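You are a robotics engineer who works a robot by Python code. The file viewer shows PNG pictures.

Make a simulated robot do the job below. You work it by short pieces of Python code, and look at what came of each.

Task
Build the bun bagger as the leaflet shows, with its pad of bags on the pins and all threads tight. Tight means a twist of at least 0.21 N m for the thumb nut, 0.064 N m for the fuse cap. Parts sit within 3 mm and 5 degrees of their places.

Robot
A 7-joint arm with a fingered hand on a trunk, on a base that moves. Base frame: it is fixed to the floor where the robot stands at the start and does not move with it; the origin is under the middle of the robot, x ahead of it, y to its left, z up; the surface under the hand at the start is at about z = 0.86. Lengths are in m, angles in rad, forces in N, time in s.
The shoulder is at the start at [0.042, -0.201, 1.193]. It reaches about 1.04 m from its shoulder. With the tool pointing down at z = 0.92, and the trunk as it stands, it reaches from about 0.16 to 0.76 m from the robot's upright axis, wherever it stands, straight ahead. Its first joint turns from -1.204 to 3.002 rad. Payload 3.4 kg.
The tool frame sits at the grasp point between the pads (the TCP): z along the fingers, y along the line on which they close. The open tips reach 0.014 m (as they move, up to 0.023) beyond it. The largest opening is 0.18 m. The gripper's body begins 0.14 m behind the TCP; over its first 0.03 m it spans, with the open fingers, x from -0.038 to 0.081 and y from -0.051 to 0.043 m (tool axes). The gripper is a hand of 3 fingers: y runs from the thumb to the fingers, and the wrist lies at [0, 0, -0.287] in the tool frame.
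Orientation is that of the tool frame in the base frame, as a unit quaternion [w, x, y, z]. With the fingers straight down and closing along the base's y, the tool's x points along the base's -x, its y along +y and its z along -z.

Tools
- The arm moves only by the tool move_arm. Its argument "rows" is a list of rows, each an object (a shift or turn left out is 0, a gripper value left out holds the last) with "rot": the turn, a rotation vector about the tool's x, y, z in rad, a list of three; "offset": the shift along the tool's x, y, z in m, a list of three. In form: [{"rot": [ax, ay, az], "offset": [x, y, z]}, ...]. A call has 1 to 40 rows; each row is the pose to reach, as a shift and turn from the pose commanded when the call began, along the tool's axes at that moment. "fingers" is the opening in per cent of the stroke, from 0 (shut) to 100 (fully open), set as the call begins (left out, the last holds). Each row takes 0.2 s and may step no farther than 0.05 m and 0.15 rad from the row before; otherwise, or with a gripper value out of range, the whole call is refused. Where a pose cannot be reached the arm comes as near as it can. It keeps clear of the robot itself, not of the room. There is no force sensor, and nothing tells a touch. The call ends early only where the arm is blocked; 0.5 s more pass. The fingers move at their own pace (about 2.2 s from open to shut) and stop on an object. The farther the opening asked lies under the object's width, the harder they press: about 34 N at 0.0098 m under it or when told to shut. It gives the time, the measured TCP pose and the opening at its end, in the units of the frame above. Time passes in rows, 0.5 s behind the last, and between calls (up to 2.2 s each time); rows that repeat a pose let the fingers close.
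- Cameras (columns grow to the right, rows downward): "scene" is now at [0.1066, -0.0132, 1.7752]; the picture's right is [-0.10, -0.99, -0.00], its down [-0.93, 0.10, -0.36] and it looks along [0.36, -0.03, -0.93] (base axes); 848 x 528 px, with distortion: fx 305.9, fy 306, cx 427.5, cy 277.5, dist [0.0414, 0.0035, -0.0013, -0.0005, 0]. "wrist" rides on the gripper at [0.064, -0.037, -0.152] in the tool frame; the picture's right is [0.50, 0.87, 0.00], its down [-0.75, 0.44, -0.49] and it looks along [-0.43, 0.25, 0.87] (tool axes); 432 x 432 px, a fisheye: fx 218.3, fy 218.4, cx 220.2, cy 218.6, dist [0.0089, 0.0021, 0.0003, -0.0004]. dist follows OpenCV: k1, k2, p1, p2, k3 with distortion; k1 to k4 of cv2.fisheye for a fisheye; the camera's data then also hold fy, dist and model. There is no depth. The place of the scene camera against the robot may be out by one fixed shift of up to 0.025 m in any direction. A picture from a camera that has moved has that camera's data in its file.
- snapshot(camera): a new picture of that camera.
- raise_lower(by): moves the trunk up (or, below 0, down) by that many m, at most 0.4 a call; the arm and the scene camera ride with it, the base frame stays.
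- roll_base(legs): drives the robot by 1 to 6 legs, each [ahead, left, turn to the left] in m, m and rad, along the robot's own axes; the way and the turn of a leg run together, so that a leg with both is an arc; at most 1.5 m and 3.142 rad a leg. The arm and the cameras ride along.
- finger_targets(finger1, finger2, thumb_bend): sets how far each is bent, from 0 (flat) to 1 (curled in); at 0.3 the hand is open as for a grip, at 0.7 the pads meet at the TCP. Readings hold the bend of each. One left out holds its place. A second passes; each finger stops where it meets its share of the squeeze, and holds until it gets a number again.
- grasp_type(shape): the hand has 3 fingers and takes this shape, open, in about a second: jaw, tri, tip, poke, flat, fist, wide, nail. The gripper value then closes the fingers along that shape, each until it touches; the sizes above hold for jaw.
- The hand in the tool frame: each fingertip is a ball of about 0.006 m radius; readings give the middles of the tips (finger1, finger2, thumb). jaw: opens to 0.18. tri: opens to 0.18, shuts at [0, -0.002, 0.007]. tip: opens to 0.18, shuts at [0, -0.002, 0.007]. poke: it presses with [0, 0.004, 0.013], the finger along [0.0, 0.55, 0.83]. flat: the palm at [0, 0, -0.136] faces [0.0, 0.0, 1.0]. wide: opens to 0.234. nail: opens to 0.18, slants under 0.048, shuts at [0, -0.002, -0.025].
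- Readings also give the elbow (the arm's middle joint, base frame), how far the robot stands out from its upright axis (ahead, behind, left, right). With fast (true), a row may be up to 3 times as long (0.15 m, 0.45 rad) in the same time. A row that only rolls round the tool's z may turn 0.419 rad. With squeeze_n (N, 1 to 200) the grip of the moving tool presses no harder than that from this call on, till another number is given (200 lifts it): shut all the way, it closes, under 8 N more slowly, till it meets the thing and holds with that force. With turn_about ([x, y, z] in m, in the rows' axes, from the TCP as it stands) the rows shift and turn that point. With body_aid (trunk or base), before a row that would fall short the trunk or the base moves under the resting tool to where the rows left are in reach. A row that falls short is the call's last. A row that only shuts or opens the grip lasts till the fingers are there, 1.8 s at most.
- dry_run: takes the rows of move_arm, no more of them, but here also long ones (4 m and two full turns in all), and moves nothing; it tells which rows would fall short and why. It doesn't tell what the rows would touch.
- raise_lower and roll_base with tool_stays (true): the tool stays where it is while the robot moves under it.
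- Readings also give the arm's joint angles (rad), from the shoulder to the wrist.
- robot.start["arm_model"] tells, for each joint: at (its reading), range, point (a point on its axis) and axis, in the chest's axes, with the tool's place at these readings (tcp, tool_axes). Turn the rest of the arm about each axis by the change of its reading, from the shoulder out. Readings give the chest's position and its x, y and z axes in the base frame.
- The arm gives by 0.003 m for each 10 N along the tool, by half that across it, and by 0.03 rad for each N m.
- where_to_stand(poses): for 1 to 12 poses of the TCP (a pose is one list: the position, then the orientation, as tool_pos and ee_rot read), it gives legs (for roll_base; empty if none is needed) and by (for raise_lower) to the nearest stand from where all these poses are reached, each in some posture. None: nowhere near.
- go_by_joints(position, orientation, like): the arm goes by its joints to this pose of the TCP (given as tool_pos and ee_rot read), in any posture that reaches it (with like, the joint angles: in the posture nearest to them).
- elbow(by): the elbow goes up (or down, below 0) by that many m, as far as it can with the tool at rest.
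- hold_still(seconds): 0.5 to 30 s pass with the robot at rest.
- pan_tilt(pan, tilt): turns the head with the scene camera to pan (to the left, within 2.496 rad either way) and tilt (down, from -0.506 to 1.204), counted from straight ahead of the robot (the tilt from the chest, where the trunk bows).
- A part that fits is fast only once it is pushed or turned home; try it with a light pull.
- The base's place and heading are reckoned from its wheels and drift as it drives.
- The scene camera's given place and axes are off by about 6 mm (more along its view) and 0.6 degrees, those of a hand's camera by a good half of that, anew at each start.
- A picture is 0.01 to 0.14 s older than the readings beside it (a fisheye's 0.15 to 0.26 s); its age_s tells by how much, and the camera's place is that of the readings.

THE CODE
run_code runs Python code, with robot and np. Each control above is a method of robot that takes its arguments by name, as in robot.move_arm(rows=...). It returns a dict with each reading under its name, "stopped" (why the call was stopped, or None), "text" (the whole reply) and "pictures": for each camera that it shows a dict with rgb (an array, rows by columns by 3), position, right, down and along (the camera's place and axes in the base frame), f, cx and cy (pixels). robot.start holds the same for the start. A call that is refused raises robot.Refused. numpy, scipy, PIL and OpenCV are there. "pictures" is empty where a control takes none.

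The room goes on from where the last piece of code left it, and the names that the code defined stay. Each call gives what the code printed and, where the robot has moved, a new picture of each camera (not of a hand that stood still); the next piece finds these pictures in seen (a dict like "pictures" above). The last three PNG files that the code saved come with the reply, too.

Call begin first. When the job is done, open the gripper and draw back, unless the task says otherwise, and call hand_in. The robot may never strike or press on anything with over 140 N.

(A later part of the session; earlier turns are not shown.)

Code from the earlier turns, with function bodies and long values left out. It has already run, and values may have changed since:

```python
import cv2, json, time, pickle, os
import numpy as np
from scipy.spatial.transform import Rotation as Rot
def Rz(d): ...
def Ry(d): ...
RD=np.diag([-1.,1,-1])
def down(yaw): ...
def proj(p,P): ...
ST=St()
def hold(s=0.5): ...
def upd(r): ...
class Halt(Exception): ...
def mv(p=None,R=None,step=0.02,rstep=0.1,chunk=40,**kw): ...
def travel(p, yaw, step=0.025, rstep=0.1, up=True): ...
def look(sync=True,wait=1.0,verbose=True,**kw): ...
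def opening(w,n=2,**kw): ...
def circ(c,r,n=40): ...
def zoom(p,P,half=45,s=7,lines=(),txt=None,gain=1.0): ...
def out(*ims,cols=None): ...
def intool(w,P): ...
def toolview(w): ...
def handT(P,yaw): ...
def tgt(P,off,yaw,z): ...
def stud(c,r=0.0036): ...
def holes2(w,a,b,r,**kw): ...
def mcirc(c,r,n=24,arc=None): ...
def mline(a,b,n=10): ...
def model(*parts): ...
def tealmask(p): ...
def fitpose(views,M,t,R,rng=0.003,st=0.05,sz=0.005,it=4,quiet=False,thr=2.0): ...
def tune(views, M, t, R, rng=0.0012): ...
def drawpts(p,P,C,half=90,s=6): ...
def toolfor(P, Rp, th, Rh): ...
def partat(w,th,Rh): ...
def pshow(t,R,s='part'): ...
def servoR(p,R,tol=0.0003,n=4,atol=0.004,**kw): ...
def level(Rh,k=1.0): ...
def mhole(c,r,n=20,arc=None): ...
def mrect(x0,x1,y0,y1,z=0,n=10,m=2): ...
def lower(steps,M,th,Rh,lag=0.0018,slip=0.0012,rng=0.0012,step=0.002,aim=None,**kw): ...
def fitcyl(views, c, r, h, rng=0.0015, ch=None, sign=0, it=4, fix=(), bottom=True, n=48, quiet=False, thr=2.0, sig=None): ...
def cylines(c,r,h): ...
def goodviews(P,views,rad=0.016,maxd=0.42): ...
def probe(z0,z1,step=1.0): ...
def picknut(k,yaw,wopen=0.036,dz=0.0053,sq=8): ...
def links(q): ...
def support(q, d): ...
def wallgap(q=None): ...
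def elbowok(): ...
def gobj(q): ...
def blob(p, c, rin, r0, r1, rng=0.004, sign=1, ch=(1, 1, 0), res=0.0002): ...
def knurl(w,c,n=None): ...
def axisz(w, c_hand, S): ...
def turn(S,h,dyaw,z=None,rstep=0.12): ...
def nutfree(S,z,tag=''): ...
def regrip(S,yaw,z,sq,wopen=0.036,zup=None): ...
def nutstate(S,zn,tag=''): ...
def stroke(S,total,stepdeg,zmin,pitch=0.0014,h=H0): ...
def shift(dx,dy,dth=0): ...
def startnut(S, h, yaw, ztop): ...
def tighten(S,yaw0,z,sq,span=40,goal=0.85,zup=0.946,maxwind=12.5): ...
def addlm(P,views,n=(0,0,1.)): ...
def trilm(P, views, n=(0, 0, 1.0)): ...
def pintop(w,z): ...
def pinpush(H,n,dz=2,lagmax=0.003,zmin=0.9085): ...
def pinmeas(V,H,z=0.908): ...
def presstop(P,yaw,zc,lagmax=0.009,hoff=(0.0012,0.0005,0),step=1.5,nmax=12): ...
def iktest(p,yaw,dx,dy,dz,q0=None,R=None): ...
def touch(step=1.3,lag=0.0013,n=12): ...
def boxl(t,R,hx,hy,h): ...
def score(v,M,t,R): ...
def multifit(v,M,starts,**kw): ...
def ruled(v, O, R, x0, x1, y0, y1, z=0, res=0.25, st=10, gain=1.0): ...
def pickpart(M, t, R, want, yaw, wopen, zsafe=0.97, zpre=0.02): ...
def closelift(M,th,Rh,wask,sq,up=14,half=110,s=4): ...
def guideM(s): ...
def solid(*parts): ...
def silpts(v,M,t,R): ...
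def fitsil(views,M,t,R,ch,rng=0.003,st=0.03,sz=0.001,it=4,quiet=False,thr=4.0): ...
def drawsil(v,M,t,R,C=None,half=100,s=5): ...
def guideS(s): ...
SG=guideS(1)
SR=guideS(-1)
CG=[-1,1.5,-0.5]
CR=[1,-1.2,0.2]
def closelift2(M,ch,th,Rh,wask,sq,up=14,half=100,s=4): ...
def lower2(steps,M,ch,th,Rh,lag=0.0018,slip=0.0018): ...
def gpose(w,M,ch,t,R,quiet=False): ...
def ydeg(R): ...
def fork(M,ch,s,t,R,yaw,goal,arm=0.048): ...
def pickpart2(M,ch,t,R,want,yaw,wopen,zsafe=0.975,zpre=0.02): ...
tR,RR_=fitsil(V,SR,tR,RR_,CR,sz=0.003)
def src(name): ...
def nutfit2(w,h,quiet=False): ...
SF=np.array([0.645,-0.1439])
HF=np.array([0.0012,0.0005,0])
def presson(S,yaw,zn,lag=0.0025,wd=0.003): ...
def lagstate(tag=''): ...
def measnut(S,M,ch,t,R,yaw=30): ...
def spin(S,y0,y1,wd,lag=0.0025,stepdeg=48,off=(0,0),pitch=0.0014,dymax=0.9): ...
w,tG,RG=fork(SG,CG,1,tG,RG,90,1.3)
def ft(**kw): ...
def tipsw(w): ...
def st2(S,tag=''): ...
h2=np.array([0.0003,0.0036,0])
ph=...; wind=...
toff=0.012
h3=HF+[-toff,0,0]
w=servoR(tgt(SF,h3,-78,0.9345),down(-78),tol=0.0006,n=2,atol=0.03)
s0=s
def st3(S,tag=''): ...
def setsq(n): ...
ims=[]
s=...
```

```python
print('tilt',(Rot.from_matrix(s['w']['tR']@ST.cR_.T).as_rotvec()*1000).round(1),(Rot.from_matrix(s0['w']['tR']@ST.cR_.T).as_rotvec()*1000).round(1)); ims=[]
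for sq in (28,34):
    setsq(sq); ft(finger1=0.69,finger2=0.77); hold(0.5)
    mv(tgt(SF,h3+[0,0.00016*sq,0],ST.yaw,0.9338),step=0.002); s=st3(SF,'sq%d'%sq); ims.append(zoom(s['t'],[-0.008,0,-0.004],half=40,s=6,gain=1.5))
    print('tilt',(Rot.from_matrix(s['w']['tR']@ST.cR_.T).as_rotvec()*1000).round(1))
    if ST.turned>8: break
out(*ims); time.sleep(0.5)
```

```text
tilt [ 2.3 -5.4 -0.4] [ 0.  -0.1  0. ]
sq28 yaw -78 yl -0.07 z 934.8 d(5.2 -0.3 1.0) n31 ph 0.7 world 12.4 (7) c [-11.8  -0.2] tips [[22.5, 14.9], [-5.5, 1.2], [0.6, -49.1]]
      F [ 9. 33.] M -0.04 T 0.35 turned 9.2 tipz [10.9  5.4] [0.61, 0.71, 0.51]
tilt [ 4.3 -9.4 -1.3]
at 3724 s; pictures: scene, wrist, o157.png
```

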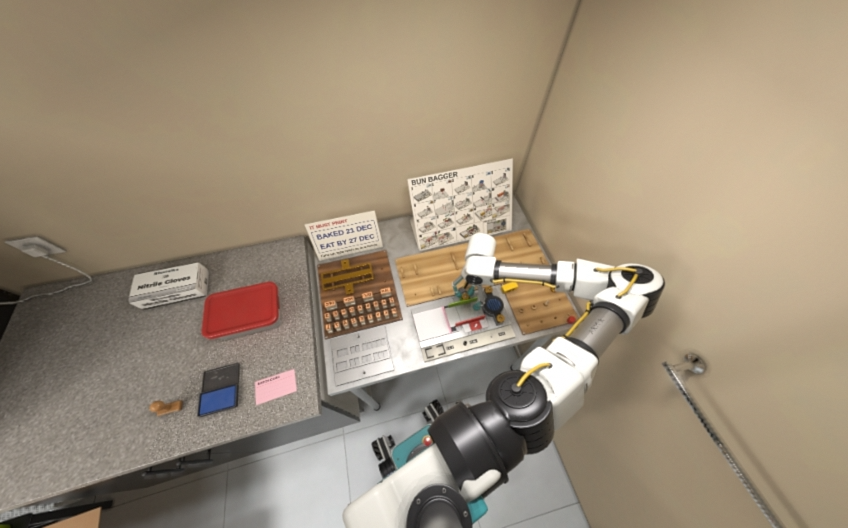

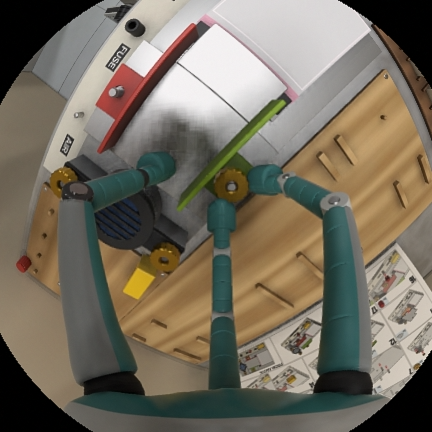

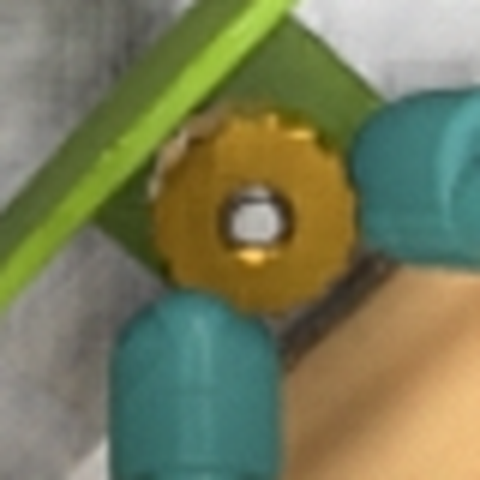

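```python
QL=[(ST.q.copy(),ST.p.copy(),ST.R.copy(),ST.cp_.copy(),ST.cR_.copy(),s['d'].copy(),'sq28')]; ims=[]
hp=h3+[0,0.00016*28,0]
for k in range(2):
    turn(SF,hp,-4); s=st3(SF,'follow'); ims.append(zoom(s['t'],[-0.008,0,-0.004],half=40,s=5,gain=1.5))
setsq(34); ft(finger1=0.69,finger2=0.78); hold(0.5); hp=h3+[0,0.00017*34,0]
mv(tgt(SF,hp,ST.yaw,0.9336),step=0.002); s=st3(SF,'sq34'); ims.append(zoom(s['t'],[-0.008,0,-0.004],half=40,s=5,gain=1.5))
turn(SF,hp,-4); s=st3(SF,'follow'); ims.append(zoom(s['t'],[-0.008,0,-0.004],half=40,s=5,gain=1.5))
out(*ims); time.sleep(0.5)
```

```text
follow yaw -82 yl 0.18 z 934.9 d(5.5 -0.5 1.1) n33 ph 3.4 world 11.5 (6) c [-12.5  -0.9] tips [[21.8, 13.0], [-5.5, 1.2], [0.6, -49.1]]
      F [ 9. 36.] M 0.11 T 0.54 turned 10.1 tipz [10.9  5.4] [0.61, 0.71, 0.51]
follow yaw -86 yl 0.13 z 935.1 d(5.4 -1.0 1.3) n27 ph 2.9 world 7.1 (5) c [-12.1  -0.7] tips [[21.8, 13.0], [-5.5, 1.2], [0.6, -49.1]]
      F [ 9. 35.] M 0.08 T 0.50 turned 14.5 tipz [10.9  5.4] [0.61, 0.71, 0.51]
sq34 yaw -86 yl 0.03 z 936.1 d(6.5 -1.5 2.5) n26 ph -11.2 world 15.4 (3) c [-13.1   0.1] tips [[20.4, 15.5], [-3.1, -2.6], [0.6, -49.1]]
      F [13. 42.] M 0.01 T 0.57 turned 28.7 tipz [11.6  2.8] [0.61, 0.72, 0.51]
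follow yaw -90 yl 0.09 z 936.4 d(6.3 -1.6 2.8) n28 ph -6.6 world 16.0 (4) c [-12.5  -0.2] tips [[21.6, 15.4], [-3.8, -1.6], [0.6, -49.1]]
      F [11. 42.] M 0.05 T 0.58 turned 28.1 tipz [11.5  2.7] [0.61, 0.71, 0.51]
at 3731 s; pictures: scene, wrist, o158.png
```

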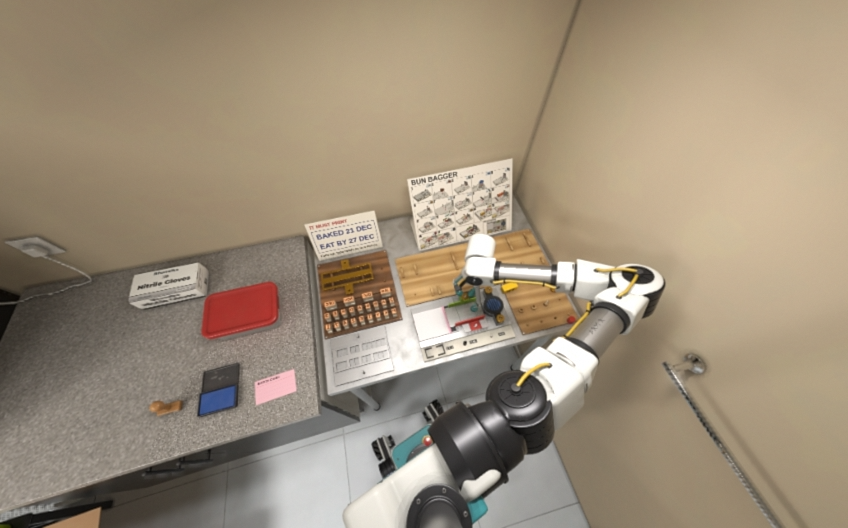

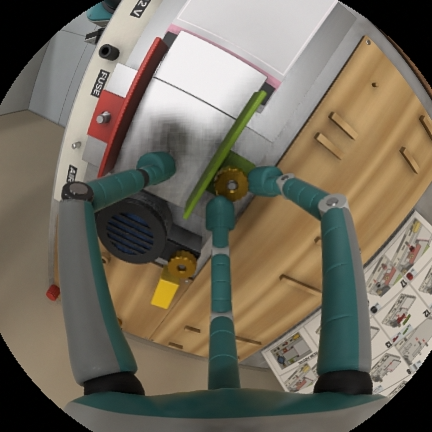

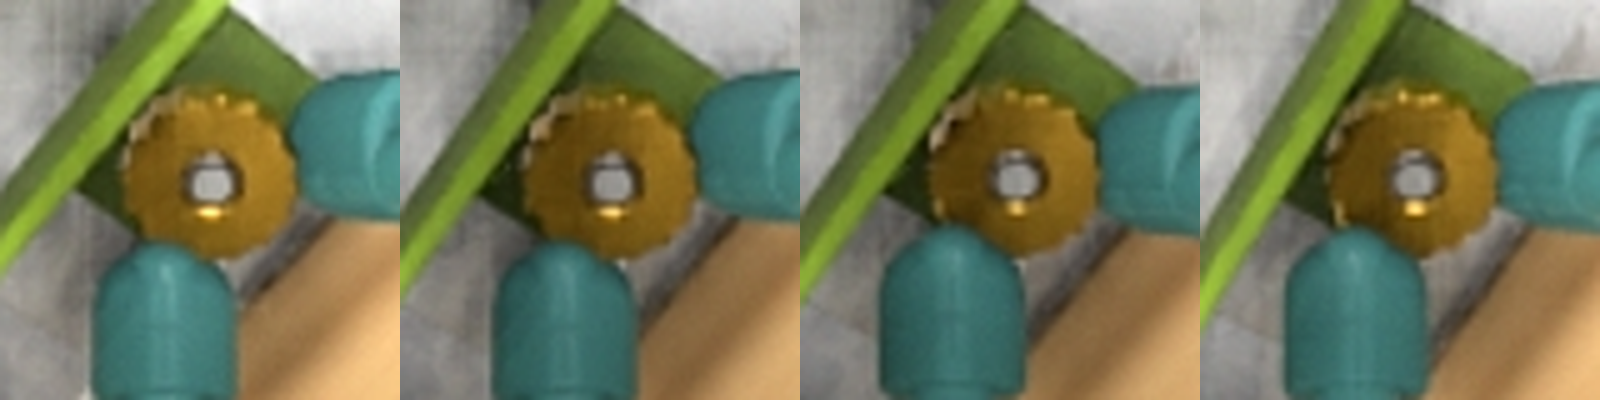

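```python
QL.append((ST.q.copy(),ST.p.copy(),ST.R.copy(),ST.cp_.copy(),ST.cR_.copy(),s['d'].copy(),'sq34',np.array(ST.r['chest position']),np.array(ST.r['chest axes']),s['w']))
mv(tgt(SF,h3+[0,0.003,0],ST.yaw,0.9345),step=0.002); ft(finger1=0.575,finger2=0.655); s=st3(SF,'open')
QL.append((ST.q.copy(),ST.p.copy(),ST.R.copy(),ST.cp_.copy(),ST.cR_.copy(),s['d'].copy(),'free',np.array(ST.r['chest position']),np.array(ST.r['chest axes']),s['w']))
a,b=QL[1],QL[2]
print('dq',((a[0]-b[0])*1000).round(1),'q',b[0].round(2)); print('dp read',((a[1]-b[1])*1000).round(1),'dcmd',((a[3]-b[3])*1000).round(1),'dvis',((a[9]['tp']-b[9]['tp'])*1000).round(1))
print('dR read',(Rot.from_matrix(a[2]@b[2].T).as_rotvec()*1000).round(1),'vis',(Rot.from_matrix(a[9]['tR']@b[9]['tR'].T).as_rotvec()*1000).round(1)); print('chest',(a[7]-b[7])*1000,(a[8]-b[8])*1000)
gpose(s['w'],SG,CG,tG,RG); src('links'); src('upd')
```

```text
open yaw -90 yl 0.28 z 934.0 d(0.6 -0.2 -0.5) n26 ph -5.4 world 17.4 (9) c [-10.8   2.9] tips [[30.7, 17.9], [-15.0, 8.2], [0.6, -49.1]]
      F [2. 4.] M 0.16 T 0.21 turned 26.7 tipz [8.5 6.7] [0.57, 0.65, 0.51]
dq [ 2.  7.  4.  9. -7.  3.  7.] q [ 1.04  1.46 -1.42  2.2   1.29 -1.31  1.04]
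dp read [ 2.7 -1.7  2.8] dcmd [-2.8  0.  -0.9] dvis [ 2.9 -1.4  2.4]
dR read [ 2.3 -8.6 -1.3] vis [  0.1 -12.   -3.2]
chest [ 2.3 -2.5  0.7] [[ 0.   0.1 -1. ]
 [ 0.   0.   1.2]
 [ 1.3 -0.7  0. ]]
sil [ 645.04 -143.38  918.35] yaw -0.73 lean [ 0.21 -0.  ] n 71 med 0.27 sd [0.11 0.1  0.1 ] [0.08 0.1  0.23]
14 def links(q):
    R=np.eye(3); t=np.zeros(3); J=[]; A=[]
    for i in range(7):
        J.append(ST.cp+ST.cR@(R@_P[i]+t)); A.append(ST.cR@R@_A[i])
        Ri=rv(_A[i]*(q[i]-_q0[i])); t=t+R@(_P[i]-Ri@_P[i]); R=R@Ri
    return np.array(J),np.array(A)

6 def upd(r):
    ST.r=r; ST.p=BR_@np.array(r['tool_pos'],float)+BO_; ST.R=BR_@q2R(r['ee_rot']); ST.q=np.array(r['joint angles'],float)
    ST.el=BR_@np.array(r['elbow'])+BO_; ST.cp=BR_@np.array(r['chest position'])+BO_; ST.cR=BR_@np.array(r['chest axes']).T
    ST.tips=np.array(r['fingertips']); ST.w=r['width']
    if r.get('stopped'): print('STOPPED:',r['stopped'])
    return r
at 3734 s; pictures: scene, wrist
```

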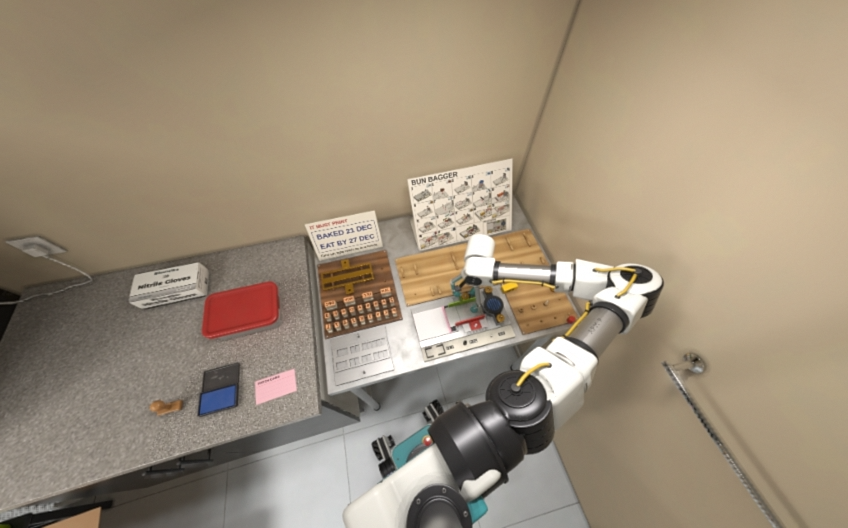

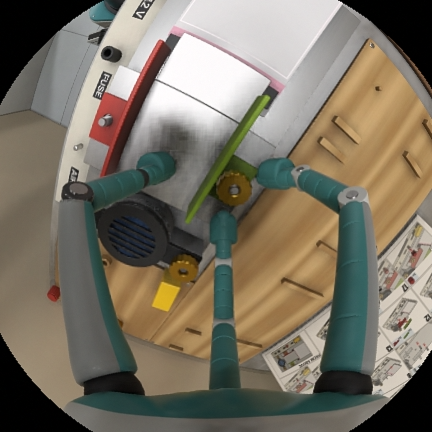

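```python
w=look(verbose=False); mv([ST.cp_[0],ST.cp_[1],0.97],step=0.005); mv([SF[0],SF[1],0.97],step=0.005); turn(SF,HF,110-ST.yaw,rstep=0.145)
ft(finger1=0.612,finger2=0.46,thumb_bend=0.62); hold(0.8)
w=servoR(tgt(SF,HF,110,0.957),down(110),tol=0.0005,n=2,atol=0.03); print((tipsw(w)*1000).round(1).tolist())
for z in (0.946,0.940,0.9345):
    mv([ST.cp_[0],ST.cp_[1],z],step=0.003); s=st2(SF,'down')
    if np.abs(s['d']).max()>2.2: raise Halt('lag')
d0=s['d'].copy(); ims=[zoom(s['t'],[0,0,-0.004],half=60,s=4,gain=1.4)]
for sq in (8,14,20):
    setsq(sq); ft(thumb_bend=0.74); hold(0.6); s=st2(SF,'thumb %d'%sq); print('   lag',(s['d']-d0).round(2),'%.2f'%np.linalg.norm((s['d']-d0)[:2]),ST.r['bend'])
ims.append(zoom(s['t'],[0,0,-0.004],half=60,s=4,gain=1.4))
ft(thumb_bend=0.62); s=st2(SF,'off')
out(*ims); time.sleep(0.5)
```

```text
servo 2 err [-0.08 -0.21 -0.24] ang [ 1.4 -2.3  1.4] n 18
[[641.6, -170.3, 949.7], [600.2, -106.1, 950.8], [669.5, -136.6, 949.9]]
down yaw 110 yl 0.01 z 946.5 d(-0.7 -0.4 0.5) n18 ph -2.6 world 17.3 (10) c [1.5 0.1] tips [[22.6, 12.8], [-51.8, 29.9], [0.5, -24.9]]
down yaw 110 yl -0.00 z 939.9 d(0.0 -0.8 -0.1) n25 ph -2.4 world 17.5 (10) c [1.8 0.9] tips [[22.6, 12.8], [-51.8, 29.9], [0.5, -24.9]]
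down yaw 110 yl 0.01 z 933.9 d(0.2 -0.6 -0.6) n16 ph -2.5 world 17.4 (10) c [1.6 1.1] tips [[22.6, 12.8], [-51.8, 29.9], [0.5, -24.9]]
thumb 8 yaw 110 yl -0.04 z 934.0 d(1.9 -0.2 -0.5) n23 ph -2.5 world 17.4 (10) c [1.8 2.9] tips [[22.6, 12.8], [-51.8, 29.9], [0.2, -14.6]]
   lag [1.68 0.4  0.12] 1.73 [0.61, 0.46, 0.66]
thumb 14 yaw 110 yl -0.03 z 934.4 d(3.1 0.1 -0.1) n24 ph -2.2 world 17.6 (8) c [1.9 4.2] tips [[22.6, 12.8], [-51.8, 29.9], [-0.3, -14.4]]
   lag [2.86 0.75 0.51] 2.96 [0.61, 0.46, 0.67]
thumb 20 yaw 110 yl -0.08 z 934.7 d(4.3 0.3 0.2) n22 ph -2.4 world 17.4 (9) c [2.  5.6] tips [[22.6, 12.8], [-51.8, 29.9], [-0.3, -11.1]]
   lag [4.09 0.88 0.87] 4.18 [0.61, 0.46, 0.68]
off yaw 110 yl -0.03 z 934.1 d(-0.4 -0.9 -0.4) n25 ph -2.2 world 17.7 (11) c [1.7 0.7] tips [[22.6, 12.8], [-51.8, 29.9], [0.3, -25.0]]
at 3764 s; pictures: scene, wrist, o159.png
```

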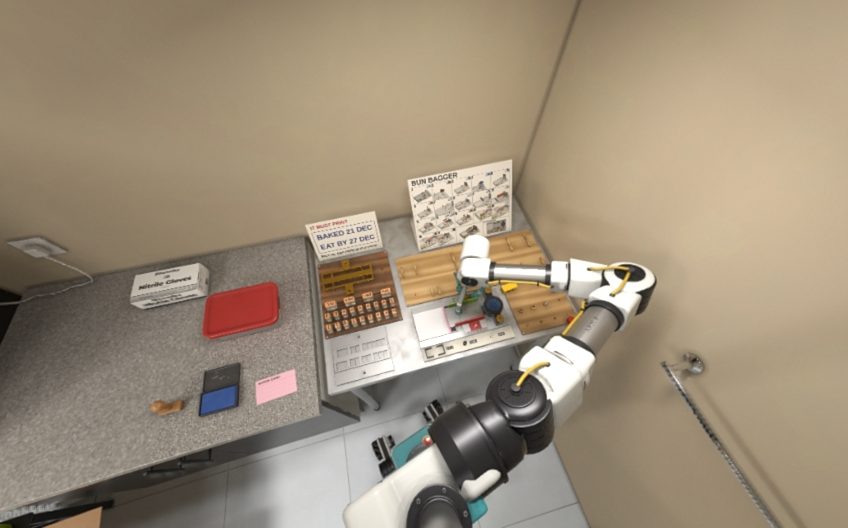

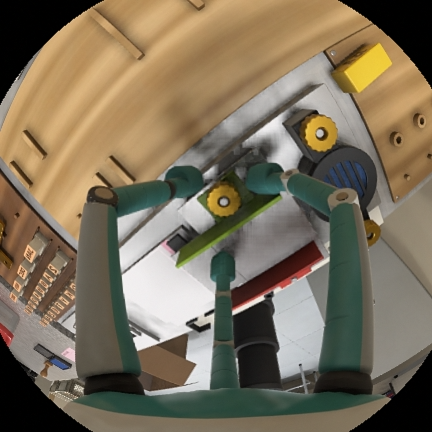

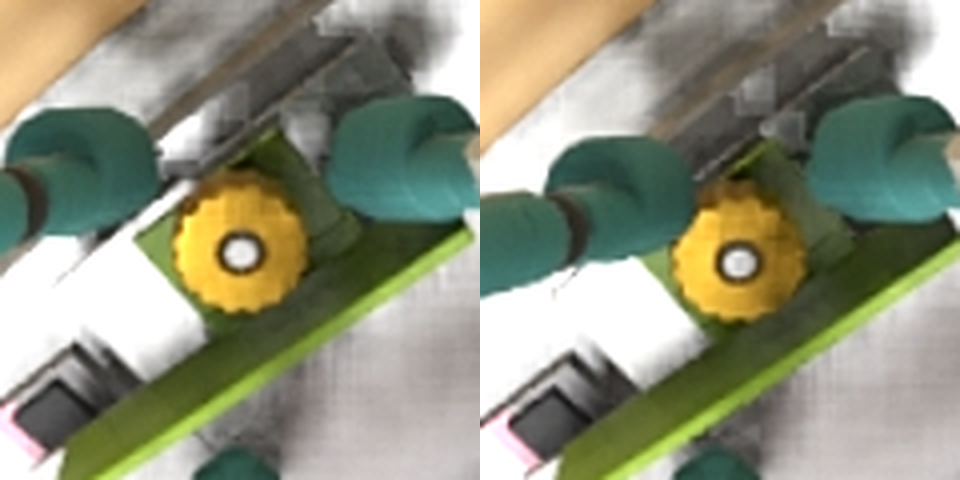

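```python
CA=0.21
def tpose(S,h,yaw,zb,tilt):
    Rv=Rz(yaw)@Ry(tilt); return np.array([S[0],S[1],zb])-Rv@np.array([h[0],h[1],-0.007]),Rv@RD
def st3(S,tag=''):
    s=st2(S,tag); w=s['w']; F=(Rz(-s['y'])@(s['d']-ST.d0))[:2]/CA; N=RD@intool(w,[S[0],S[1],ST.zn-0.004])
    T=-(N[0]*F[1]-N[1]*F[0]); wp=(s['ph']+s['y'])%22.5; dp=(wp-ST.wp+17)%22.5-17; ST.wp=wp; ST.turned-=dp
    tw=tipsw(w); al=[]
    for i,th in ((0,150),(1,30)):
        p=RD@ST.tips[i]+HF; al.append(th-np.degrees(np.arctan2(p[1]-N[1],p[0]-N[0])))
    print('      F',F.round(0),'T %.2f turned %.1f'%(T,ST.turned),'ballz',(tw[:2,2]*1000).round(1),'alpha',np.round(al),ST.r['bend']); s['T']=T; s['F']=F; s['al']=al; s['bz']=tw[:2,2]; return s
def pinsetup(S,yaw,toff,tilt,zb,zup=0.972):
    w=look(verbose=False); mv([ST.cp_[0],ST.cp_[1],max(zup,ST.cp_[2])],step=0.005); mv([S[0],S[1],zup],down(ST.yaw),step=0.01); turn(S,HF,yaw-ST.yaw,rstep=0.145)
    h3=HF+[-toff,0,0]; r1=0.866*toff*1000+22.5; r2=-0.866*toff*1000+23
    ft(finger1=0.7-(r1-6.3)/225-0.005,finger2=0.7-(r2-6.3)/225,thumb_bend=0.51); hold(0.8)
    p,R=tpose(S,h3,yaw,zb+0.023,tilt); mv(p,R,step=0.005); w=servoR(p,R,tol=0.0005,n=2,atol=0.03); print((tipsw(w)*1000).round(1).tolist())
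    for dz in (0.012,0.005,0):
        mv(*tpose(S,h3,yaw,zb+dz,tilt),step=0.003); s=st2(S,'down')
        if np.abs(s['d']).max()>2.2: raise Halt('lag')
    ST.d0=s['d'].copy(); ST.wp=(s['ph']+s['y'])%22.5; ST.turned=0; return h3,s
print(Ry(10)@[1,0,0])
h3,s=pinsetup(SF,-76,0.011,8,0.9285); print((tipsw(s['w'])*1000).round(1).tolist()); ims=[zoom(s['t'],[-0.008,0,-0.004],half=40,s=5,gain=1.5)]
for sq in (14,24,34):
    setsq(sq); ft(finger1=0.69,finger2=0.78); hold(0.5)
    mv(*tpose(SF,h3+[0,0.00018*sq,0],ST.yaw,0.9285-0.00004*sq,8),step=0.002); s=st3(SF,'sq%d'%sq); ims.append(zoom(s['t'],[-0.008,0,-0.004],half=40,s=5,gain=1.5))
out(*ims); time.sleep(0.5)
```

```text
[ 0.9848  0.     -0.1736]
servo 2 err [0.15 0.   0.21] ang [-4.6  2.7 -0.5] n 43
[[654.3, -121.4, 953.6], [657.2, -164.9, 948.0], [599.1, -164.7, 949.1]]
down yaw -76 yl 0.01 z 946.4 d(0.6 -0.0 0.4) n36 ph 4.2 world 18.2 (10) c [-8.5 -0.2] tips [[29.4, 15.1], [-13.8, 7.4], [0.5, -48.9]]
down yaw -76 yl 0.01 z 939.2 d(0.0 -0.1 0.1) n34 ph 4.3 world 18.3 (11) c [-9.3  0.5] tips [[29.4, 15.1], [-13.8, 7.4], [0.5, -48.9]]
down yaw -76 yl 0.01 z 934.4 d(0.2 -0.5 0.4) n34 ph 4.5 world 18.5 (13) c [-10.4   0.3] tips [[29.4, 15.1], [-13.8, 7.4], [0.5, -48.9]]
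[[654.7, -122.0, 930.9], [657.6, -165.5, 925.6], [599.5, -165.3, 927.0]]
sq14 yaw -76 yl -0.15 z 934.3 d(3.5 -0.7 0.8) n35 ph 4.5 world 18.4 (9) c [-11.6  -0.3] tips [[21.9, 15.3], [-6.2, 3.4], [0.5, -48.9]]
      F [ 4. 15.] T 0.16 turned 0.1 ballz [926.3 928.2] alpha [29. 17.] [0.61, 0.7, 0.51]
sq24 yaw -76 yl -0.22 z 934.5 d(5.7 -0.5 1.4) n34 ph 3.9 world 17.6 (8) c [-12.   -0.6] tips [[19.8, 15.4], [-5.2, 1.8], [0.5, -48.9]]
      F [ 6. 25.] T 0.28 turned 0.9 ballz [926.  930.2] alpha [36. 21.] [0.61, 0.71, 0.51]
sq34 yaw -76 yl -0.25 z 935.0 d(6.8 -0.5 2.3) n35 ph 3.1 world 16.9 (9) c [-12.3  -0. ] tips [[19.8, 15.4], [-4.2, 0.0], [0.5, -48.9]]
      F [ 7. 30.] T 0.35 turned 1.7 ballz [926.5 931.5] alpha [36. 28.] [0.61, 0.71, 0.51]
at 3795 s; pictures: scene, wrist, o160.png
```

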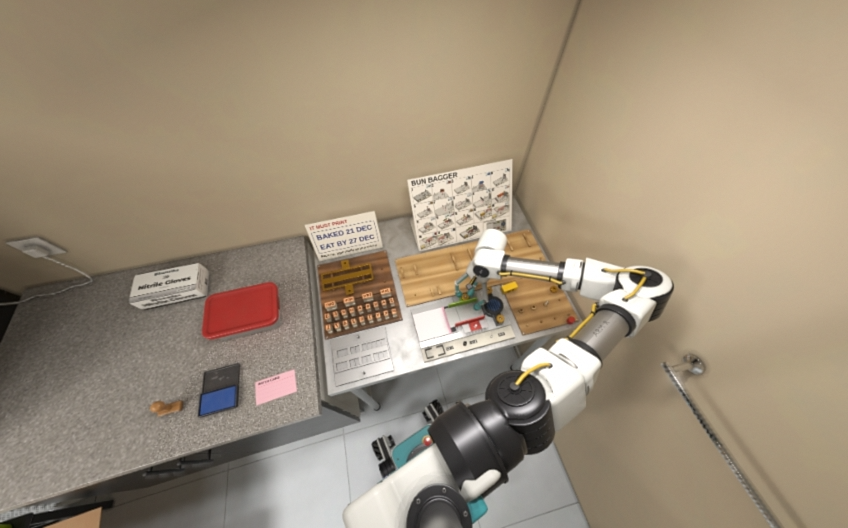

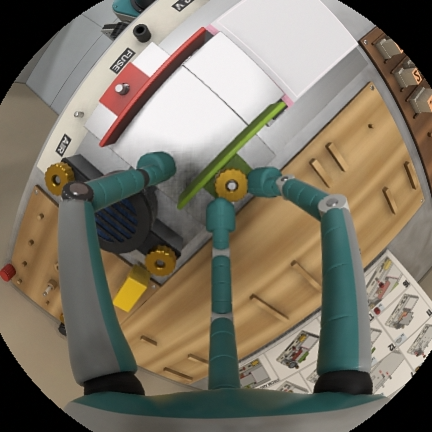

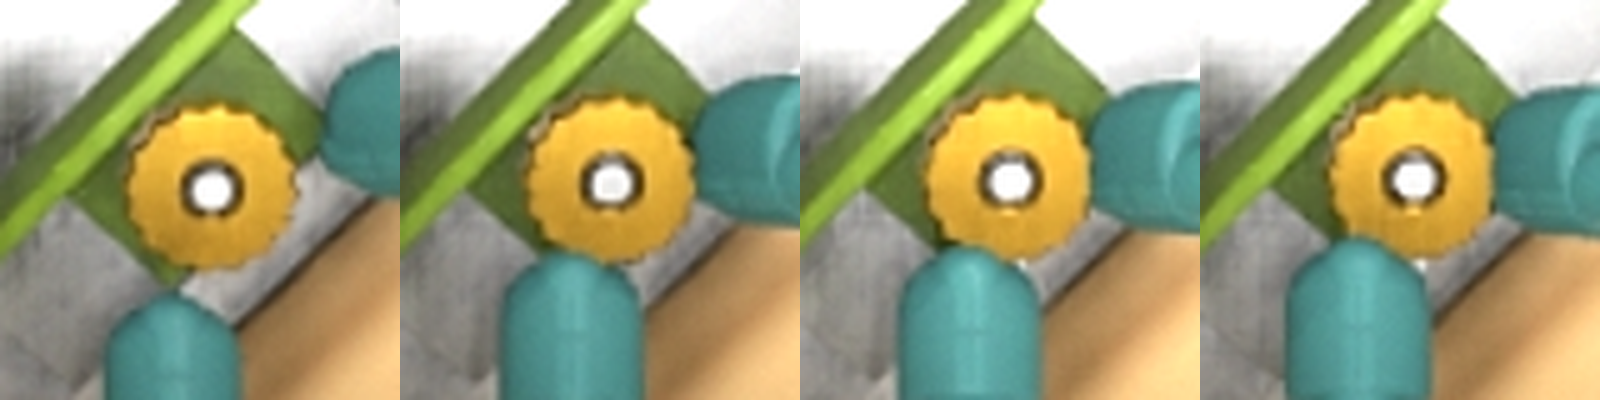

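```python
ims=[]; yw=ST.yaw
for k in range(1,7):
    mv(*tpose(SF,h3+[-0.001*k,0.0061+0.0003*k,0],yw-2*k,0.9271-0.0003*k,8),step=0.002); ST.yaw=yw-2*k; s=st3(SF,'x%d'%k); ims.append(zoom(s['t'],[-0.008,0,-0.004],half=40,s=5,gain=1.3))
    if max(s['al'])>45 or s['bz'][1]>0.9335 or ST.turned>20: break
out(*ims,cols=3); time.sleep(0.5)
```

```text
x1 yaw -78 yl -0.22 z 934.6 d(6.9 -0.2 2.4) n36 ph 3.8 world 15.6 (10) c [-12.8  -0. ] tips [[19.4, 16.1], [-4.2, 0.0], [0.5, -48.9]]
      F [ 5. 31.] T 0.38 turned 2.9 ballz [926.6 931.1] alpha [40. 28.] [0.61, 0.71, 0.51]
x2 yaw -80 yl 0.01 z 934.2 d(6.7 -0.2 2.4) n36 ph 1.5 world 11.5 (10) c [-13.4   0.3] tips [[18.6, 15.4], [-3.2, -0.7], [0.5, -48.9]]
      F [ 4. 31.] T 0.40 turned 7.0 ballz [925.4 931.7] alpha [44. 32.] [0.61, 0.72, 0.51]
x3 yaw -82 yl -0.10 z 933.8 d(6.7 -0.4 2.4) n35 ph -1.7 world 6.2 (9) c [-14.5   0.7] tips [[19.4, 16.6], [-1.7, -0.9], [0.5, -48.9]]
      F [ 4. 31.] T 0.43 turned 12.3 ballz [925.9 931.7] alpha [46. 34.] [0.61, 0.72, 0.51]
at 3799 s; pictures: scene, wrist, o161.png
```

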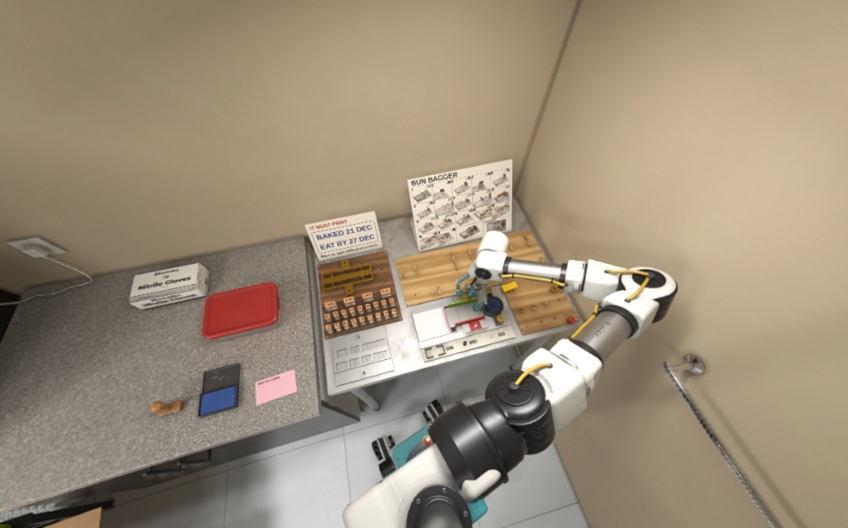

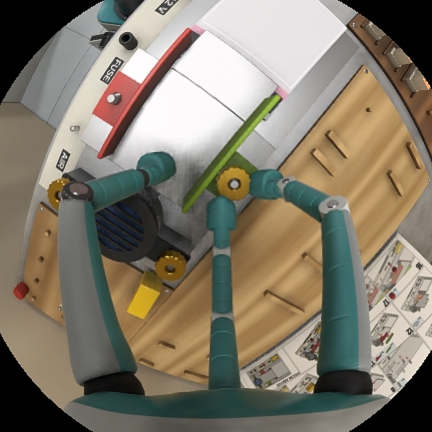

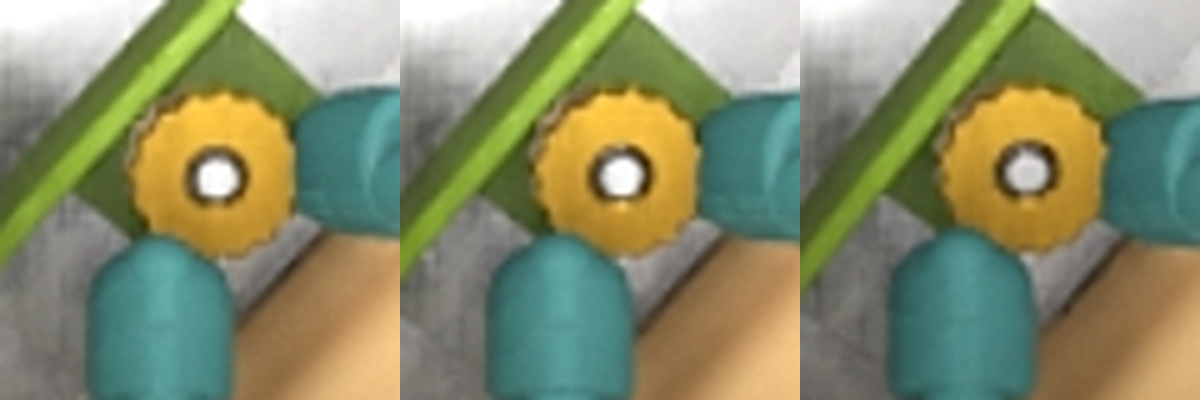

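```python
for k in range(1,4):
    mv(*tpose(SF,h3+[-0.003,0.007,0],-82-3*k,0.9262,8),step=0.002); ST.yaw=-82-3*k; s=st3(SF,'r%d'%k)
mv(*tpose(SF,h3+[-0.002,0.003,0],ST.yaw,0.9275,8),step=0.002); ft(finger1=0.565,finger2=0.655); s=st3(SF,'open')
w=look(verbose=False); mv(ST.cp_+[0,0,0.04],step=0.005); mv([SF[0],SF[1],0.975],down(ST.yaw),step=0.005); opening(0.04,n=1,squeeze_n=8); hold(0.6)
ST.zn=0.931; s,tG,RG=measnut(SF,SG,CG,tG,RG); w=s['w']; tR,RR_=gpose(w,SR,CR,tR,RR_)
out(zoom(w,[SF[0],SF[1],0.93],half=40,s=8,gain=1.2,lines=[circ([SF[0],SF[1],0.9308],0.013),circ([SF[0],SF[1],0.9184],0.013)])); time.sleep(0.5)
```

```text
r1 yaw -85 yl -0.24 z 933.4 d(6.9 -1.1 2.1) n34 ph -1.6 world 3.1 (10) c [-14.9   0.4] tips [[19.4, 16.6], [-1.7, -0.9], [0.5, -48.9]]
      F [ 6. 32.] T 0.46 turned 15.4 ballz [925.5 931.4] alpha [47. 33.] [0.61, 0.72, 0.51]
r2 yaw -88 yl -0.15 z 933.4 d(6.8 -1.8 2.0) n35 ph -1.9 world 22.5 (9) c [-15.    0.4] tips [[19.4, 16.6], [-1.7, -0.9], [0.5, -48.9]]
      F [ 7. 31.] T 0.46 turned 18.5 ballz [925.5 931.3] alpha [48. 34.] [0.61, 0.72, 0.51]
r3 yaw -91 yl -0.35 z 933.4 d(6.6 -2.2 2.1) n32 ph -2.2 world 19.0 (8) c [-15.2   0.4] tips [[19.4, 16.6], [-1.7, -0.9], [0.5, -48.9]]
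      F [ 7. 30.] T 0.45 turned 22.1 ballz [925.5 931.4] alpha [48. 34.] [0.61, 0.72, 0.51]
open yaw -91 yl -0.06 z 932.6 d(-0.1 -0.9 -0.2) n31 ph -1.6 world 19.9 (11) c [-13.    3.4] tips [[31.9, 18.1], [-16.4, 9.1], [0.5, -48.9]]
      F [ 2. -1.] T -0.01 turned 21.1 ballz [930.1 922.9] alpha [10. 19.] [0.56, 0.65, 0.51]
nut yaw 30 ylag 0.19 tcpz 961.3 lag -0.7 [-1.1 -0.4] nutz 931.7 miss 0.1 knurl 10.7 (7) w 0.0414
sil [ 645.64 -142.31  918.03] yaw -0.95 lean [-0.    0.02] n 69 med 0.34 sd [0.11 0.11 0.12] [0.09 0.16 0.27]
sil [ 526.53 -140.3   918.33] yaw -1.50 lean [ 0.06 -0.01] n 65 med 0.30 sd [0.11 0.11 0.22] [0.14 0.13 0.28]
at 3819 s; pictures: scene, wrist, o162.png
```

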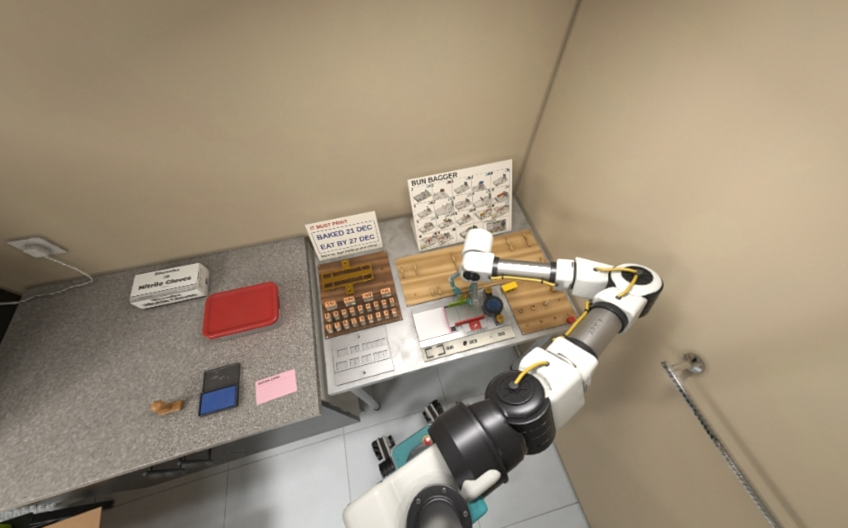

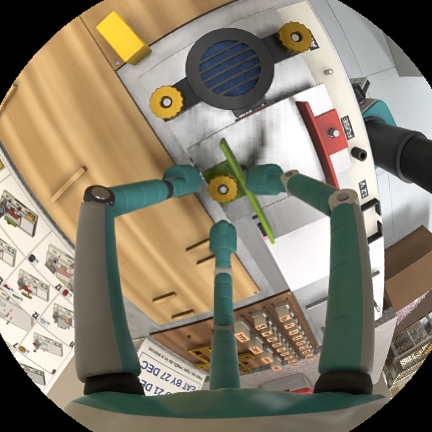

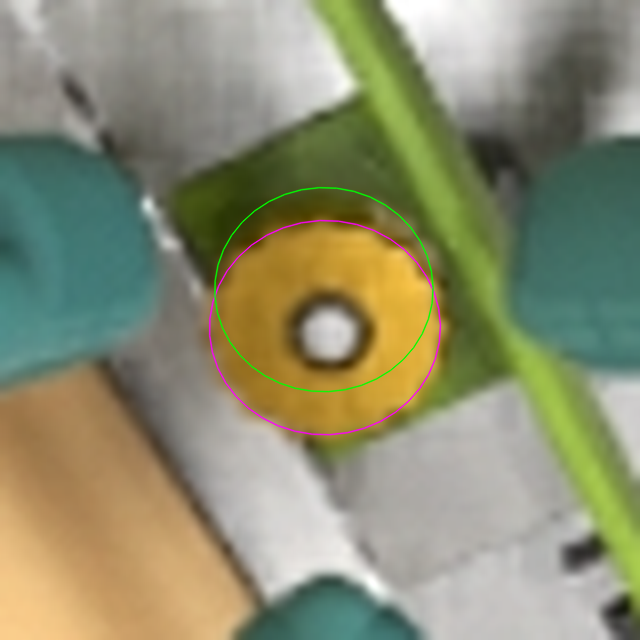

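```python
def onbag(P): return 0.465<P[0]<0.67 and -0.30<P[1]<0.075 and P[2]>0.875
def groupcheck(w):
    Xs,U,e=w['lm']; g=np.array([onbag(P) for P in Xs]); D=[]
    for P,u in zip(Xs,U):
        u0=proj(w,P); J=np.c_[proj(w,P+[1e-4,0,0])-u0,proj(w,P+[0,1e-4,0])-u0]/0.1; D.append(np.linalg.solve(J,u-u0))
    D=np.array(D); print('bag n',g.sum(),np.median(D[g],0).round(2),'| rest n',(~g).sum(),np.median(D[~g],0).round(2) if (~g).any() else None); return Xs,D,g
travel([0.585,-0.17,1.0],30); w=look(); Xs,D,g=groupcheck(w)
for P,d,gg in zip(Xs,D,g):
    if gg: print((P*1000).round().astype(int),d.round(1),end='; ')
print(); gpose(w,SG,CG,tG,RG); gpose(w,SR,CR,np.array([0.5283,-0.1442,0.918]),Rz(0.5))
out(drawsil(w,SR,np.array([0.5283,-0.1442,0.918]),Rz(0.55),half=70,s=6)); time.sleep(0.5)
```

```text
vis [ 584.98 -172.08 1000.34] yaw 30.06 tilt [-1.   3.6] n 14 | vis-cmd [-0.02 -2.08  0.34] vis-cam [0.6 1.3 1. ] w 0.0414
bag n 9 [0.04 0.  ] | rest n 8 [ 0.07 -0.02]
[ 490 -234  882] [-0.3  0.1]; [ 492 -224  881] [-0.1  0. ]; [ 493 -244  881] [-0.2  0.1]; [ 485 -138  882] [-0.  -0.3]; [ 489 -194  882] [ 0.8 -0.9]; [ 493 -123  882] [ 0.1 -0.3]; [ 486 -118  882] [0.  0.1]; [ 476 -111  882] [0.4 0. ]; [ 515 -278  888] [ 2.4 -0.6]; 
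sil [ 645.57 -142.93  918.2 ] yaw -0.07 lean [0.04 0.  ] n 37 med 0.27 sd [0.11 0.11 0.46] [0.17 0.21 0.29]
sil [ 529.79 -140.28  918.27] yaw 0.29 lean [ 0.02 -0.  ] n 55 med 0.30 sd [0.11 0.11 0.14] [0.11 0.2  0.29]
at 3822 s; pictures: scene, wrist, o163.png
```

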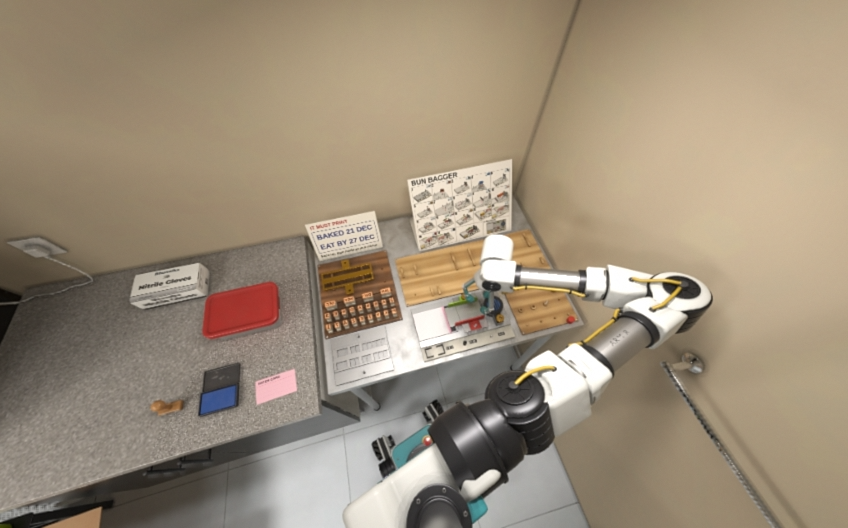

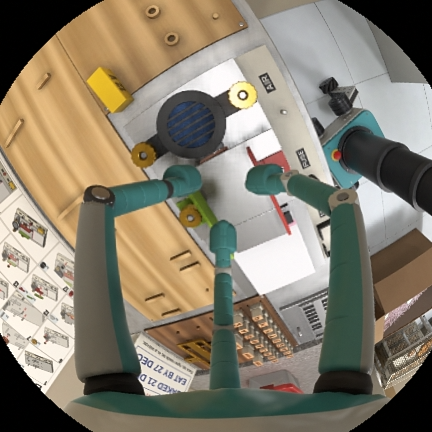

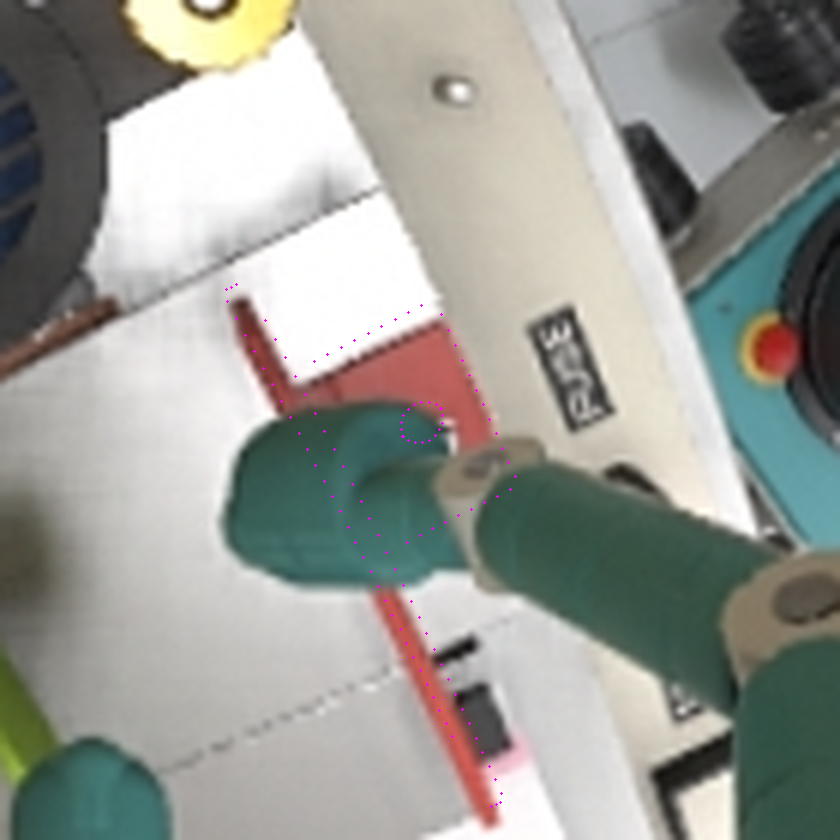

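```python
VV=[w]
opening(0.07,n=1)
for p,y in [([0.56,-0.144,0.99],90),([0.545,-0.144,0.99],-30),([0.545,-0.144,0.99],-120),([0.56,-0.144,0.99],-190)]:
    travel(p,y); v=look(); VV.append(v)
t0=np.array([0.5283,-0.1442,0.918])
tt,Rr=fitsil(VV,SR,t0+[0.001,0.001,0.005],Rz(0.5),CR,rng=0.004,st=0.05,sz=0.02,it=5)
tt2,Rr2=fitsil(VV,SG,tG,RG,CG,rng=0.004,st=0.05,sz=0.02,it=5)
out(*[drawsil(v,SR,t0,Rz(0.55),half=75,s=5) for v in VV[1:]],cols=2); time.sleep(0.6)
```

```text
vis [ 560.47 -142.89  990.01] yaw 89.77 tilt [-3.6 -1.5] n 11 | vis-cmd [0.47 1.11 0.01] vis-cam [-0.   2.1  0.2] w 0.0703
vis [ 548.64 -145.47  989.86] yaw -24.01 tilt [-10.2   3.2] n 18 | vis-cmd [ 3.64 -1.47 -0.14] vis-cam [ 0.8  1.2 -0.1] w 0.0703
vis [ 548.02 -146.03  992.01] yaw -117.17 tilt [-8.5  4.6] n 18 | vis-cmd [ 3.02 -2.03  2.01] vis-cam [0.2 1.9 0.6] w 0.0703
vis [ 556.96 -144.61  989.3 ] yaw 169.94 tilt [4.2 0.5] n 13 | vis-cmd [-3.04 -0.61 -0.7 ] vis-cam [-0.6  0.9  0.8] w 0.0703
sil [ 529.25 -143.17  924.67] yaw 0.17 lean [2.23 0.06] n 406 med 0.30 sd [0.23 0.14 0.06] [0.04 0.05 0.11]
sil [ 644.83 -143.07  918.58] yaw -1.14 lean [ 1.86 -0.03] n 304 med 0.32 sd [0.23 0.17 0.09] [0.06 0.06 0.15]
at 3853 s; pictures: scene, wrist, o164.png
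```

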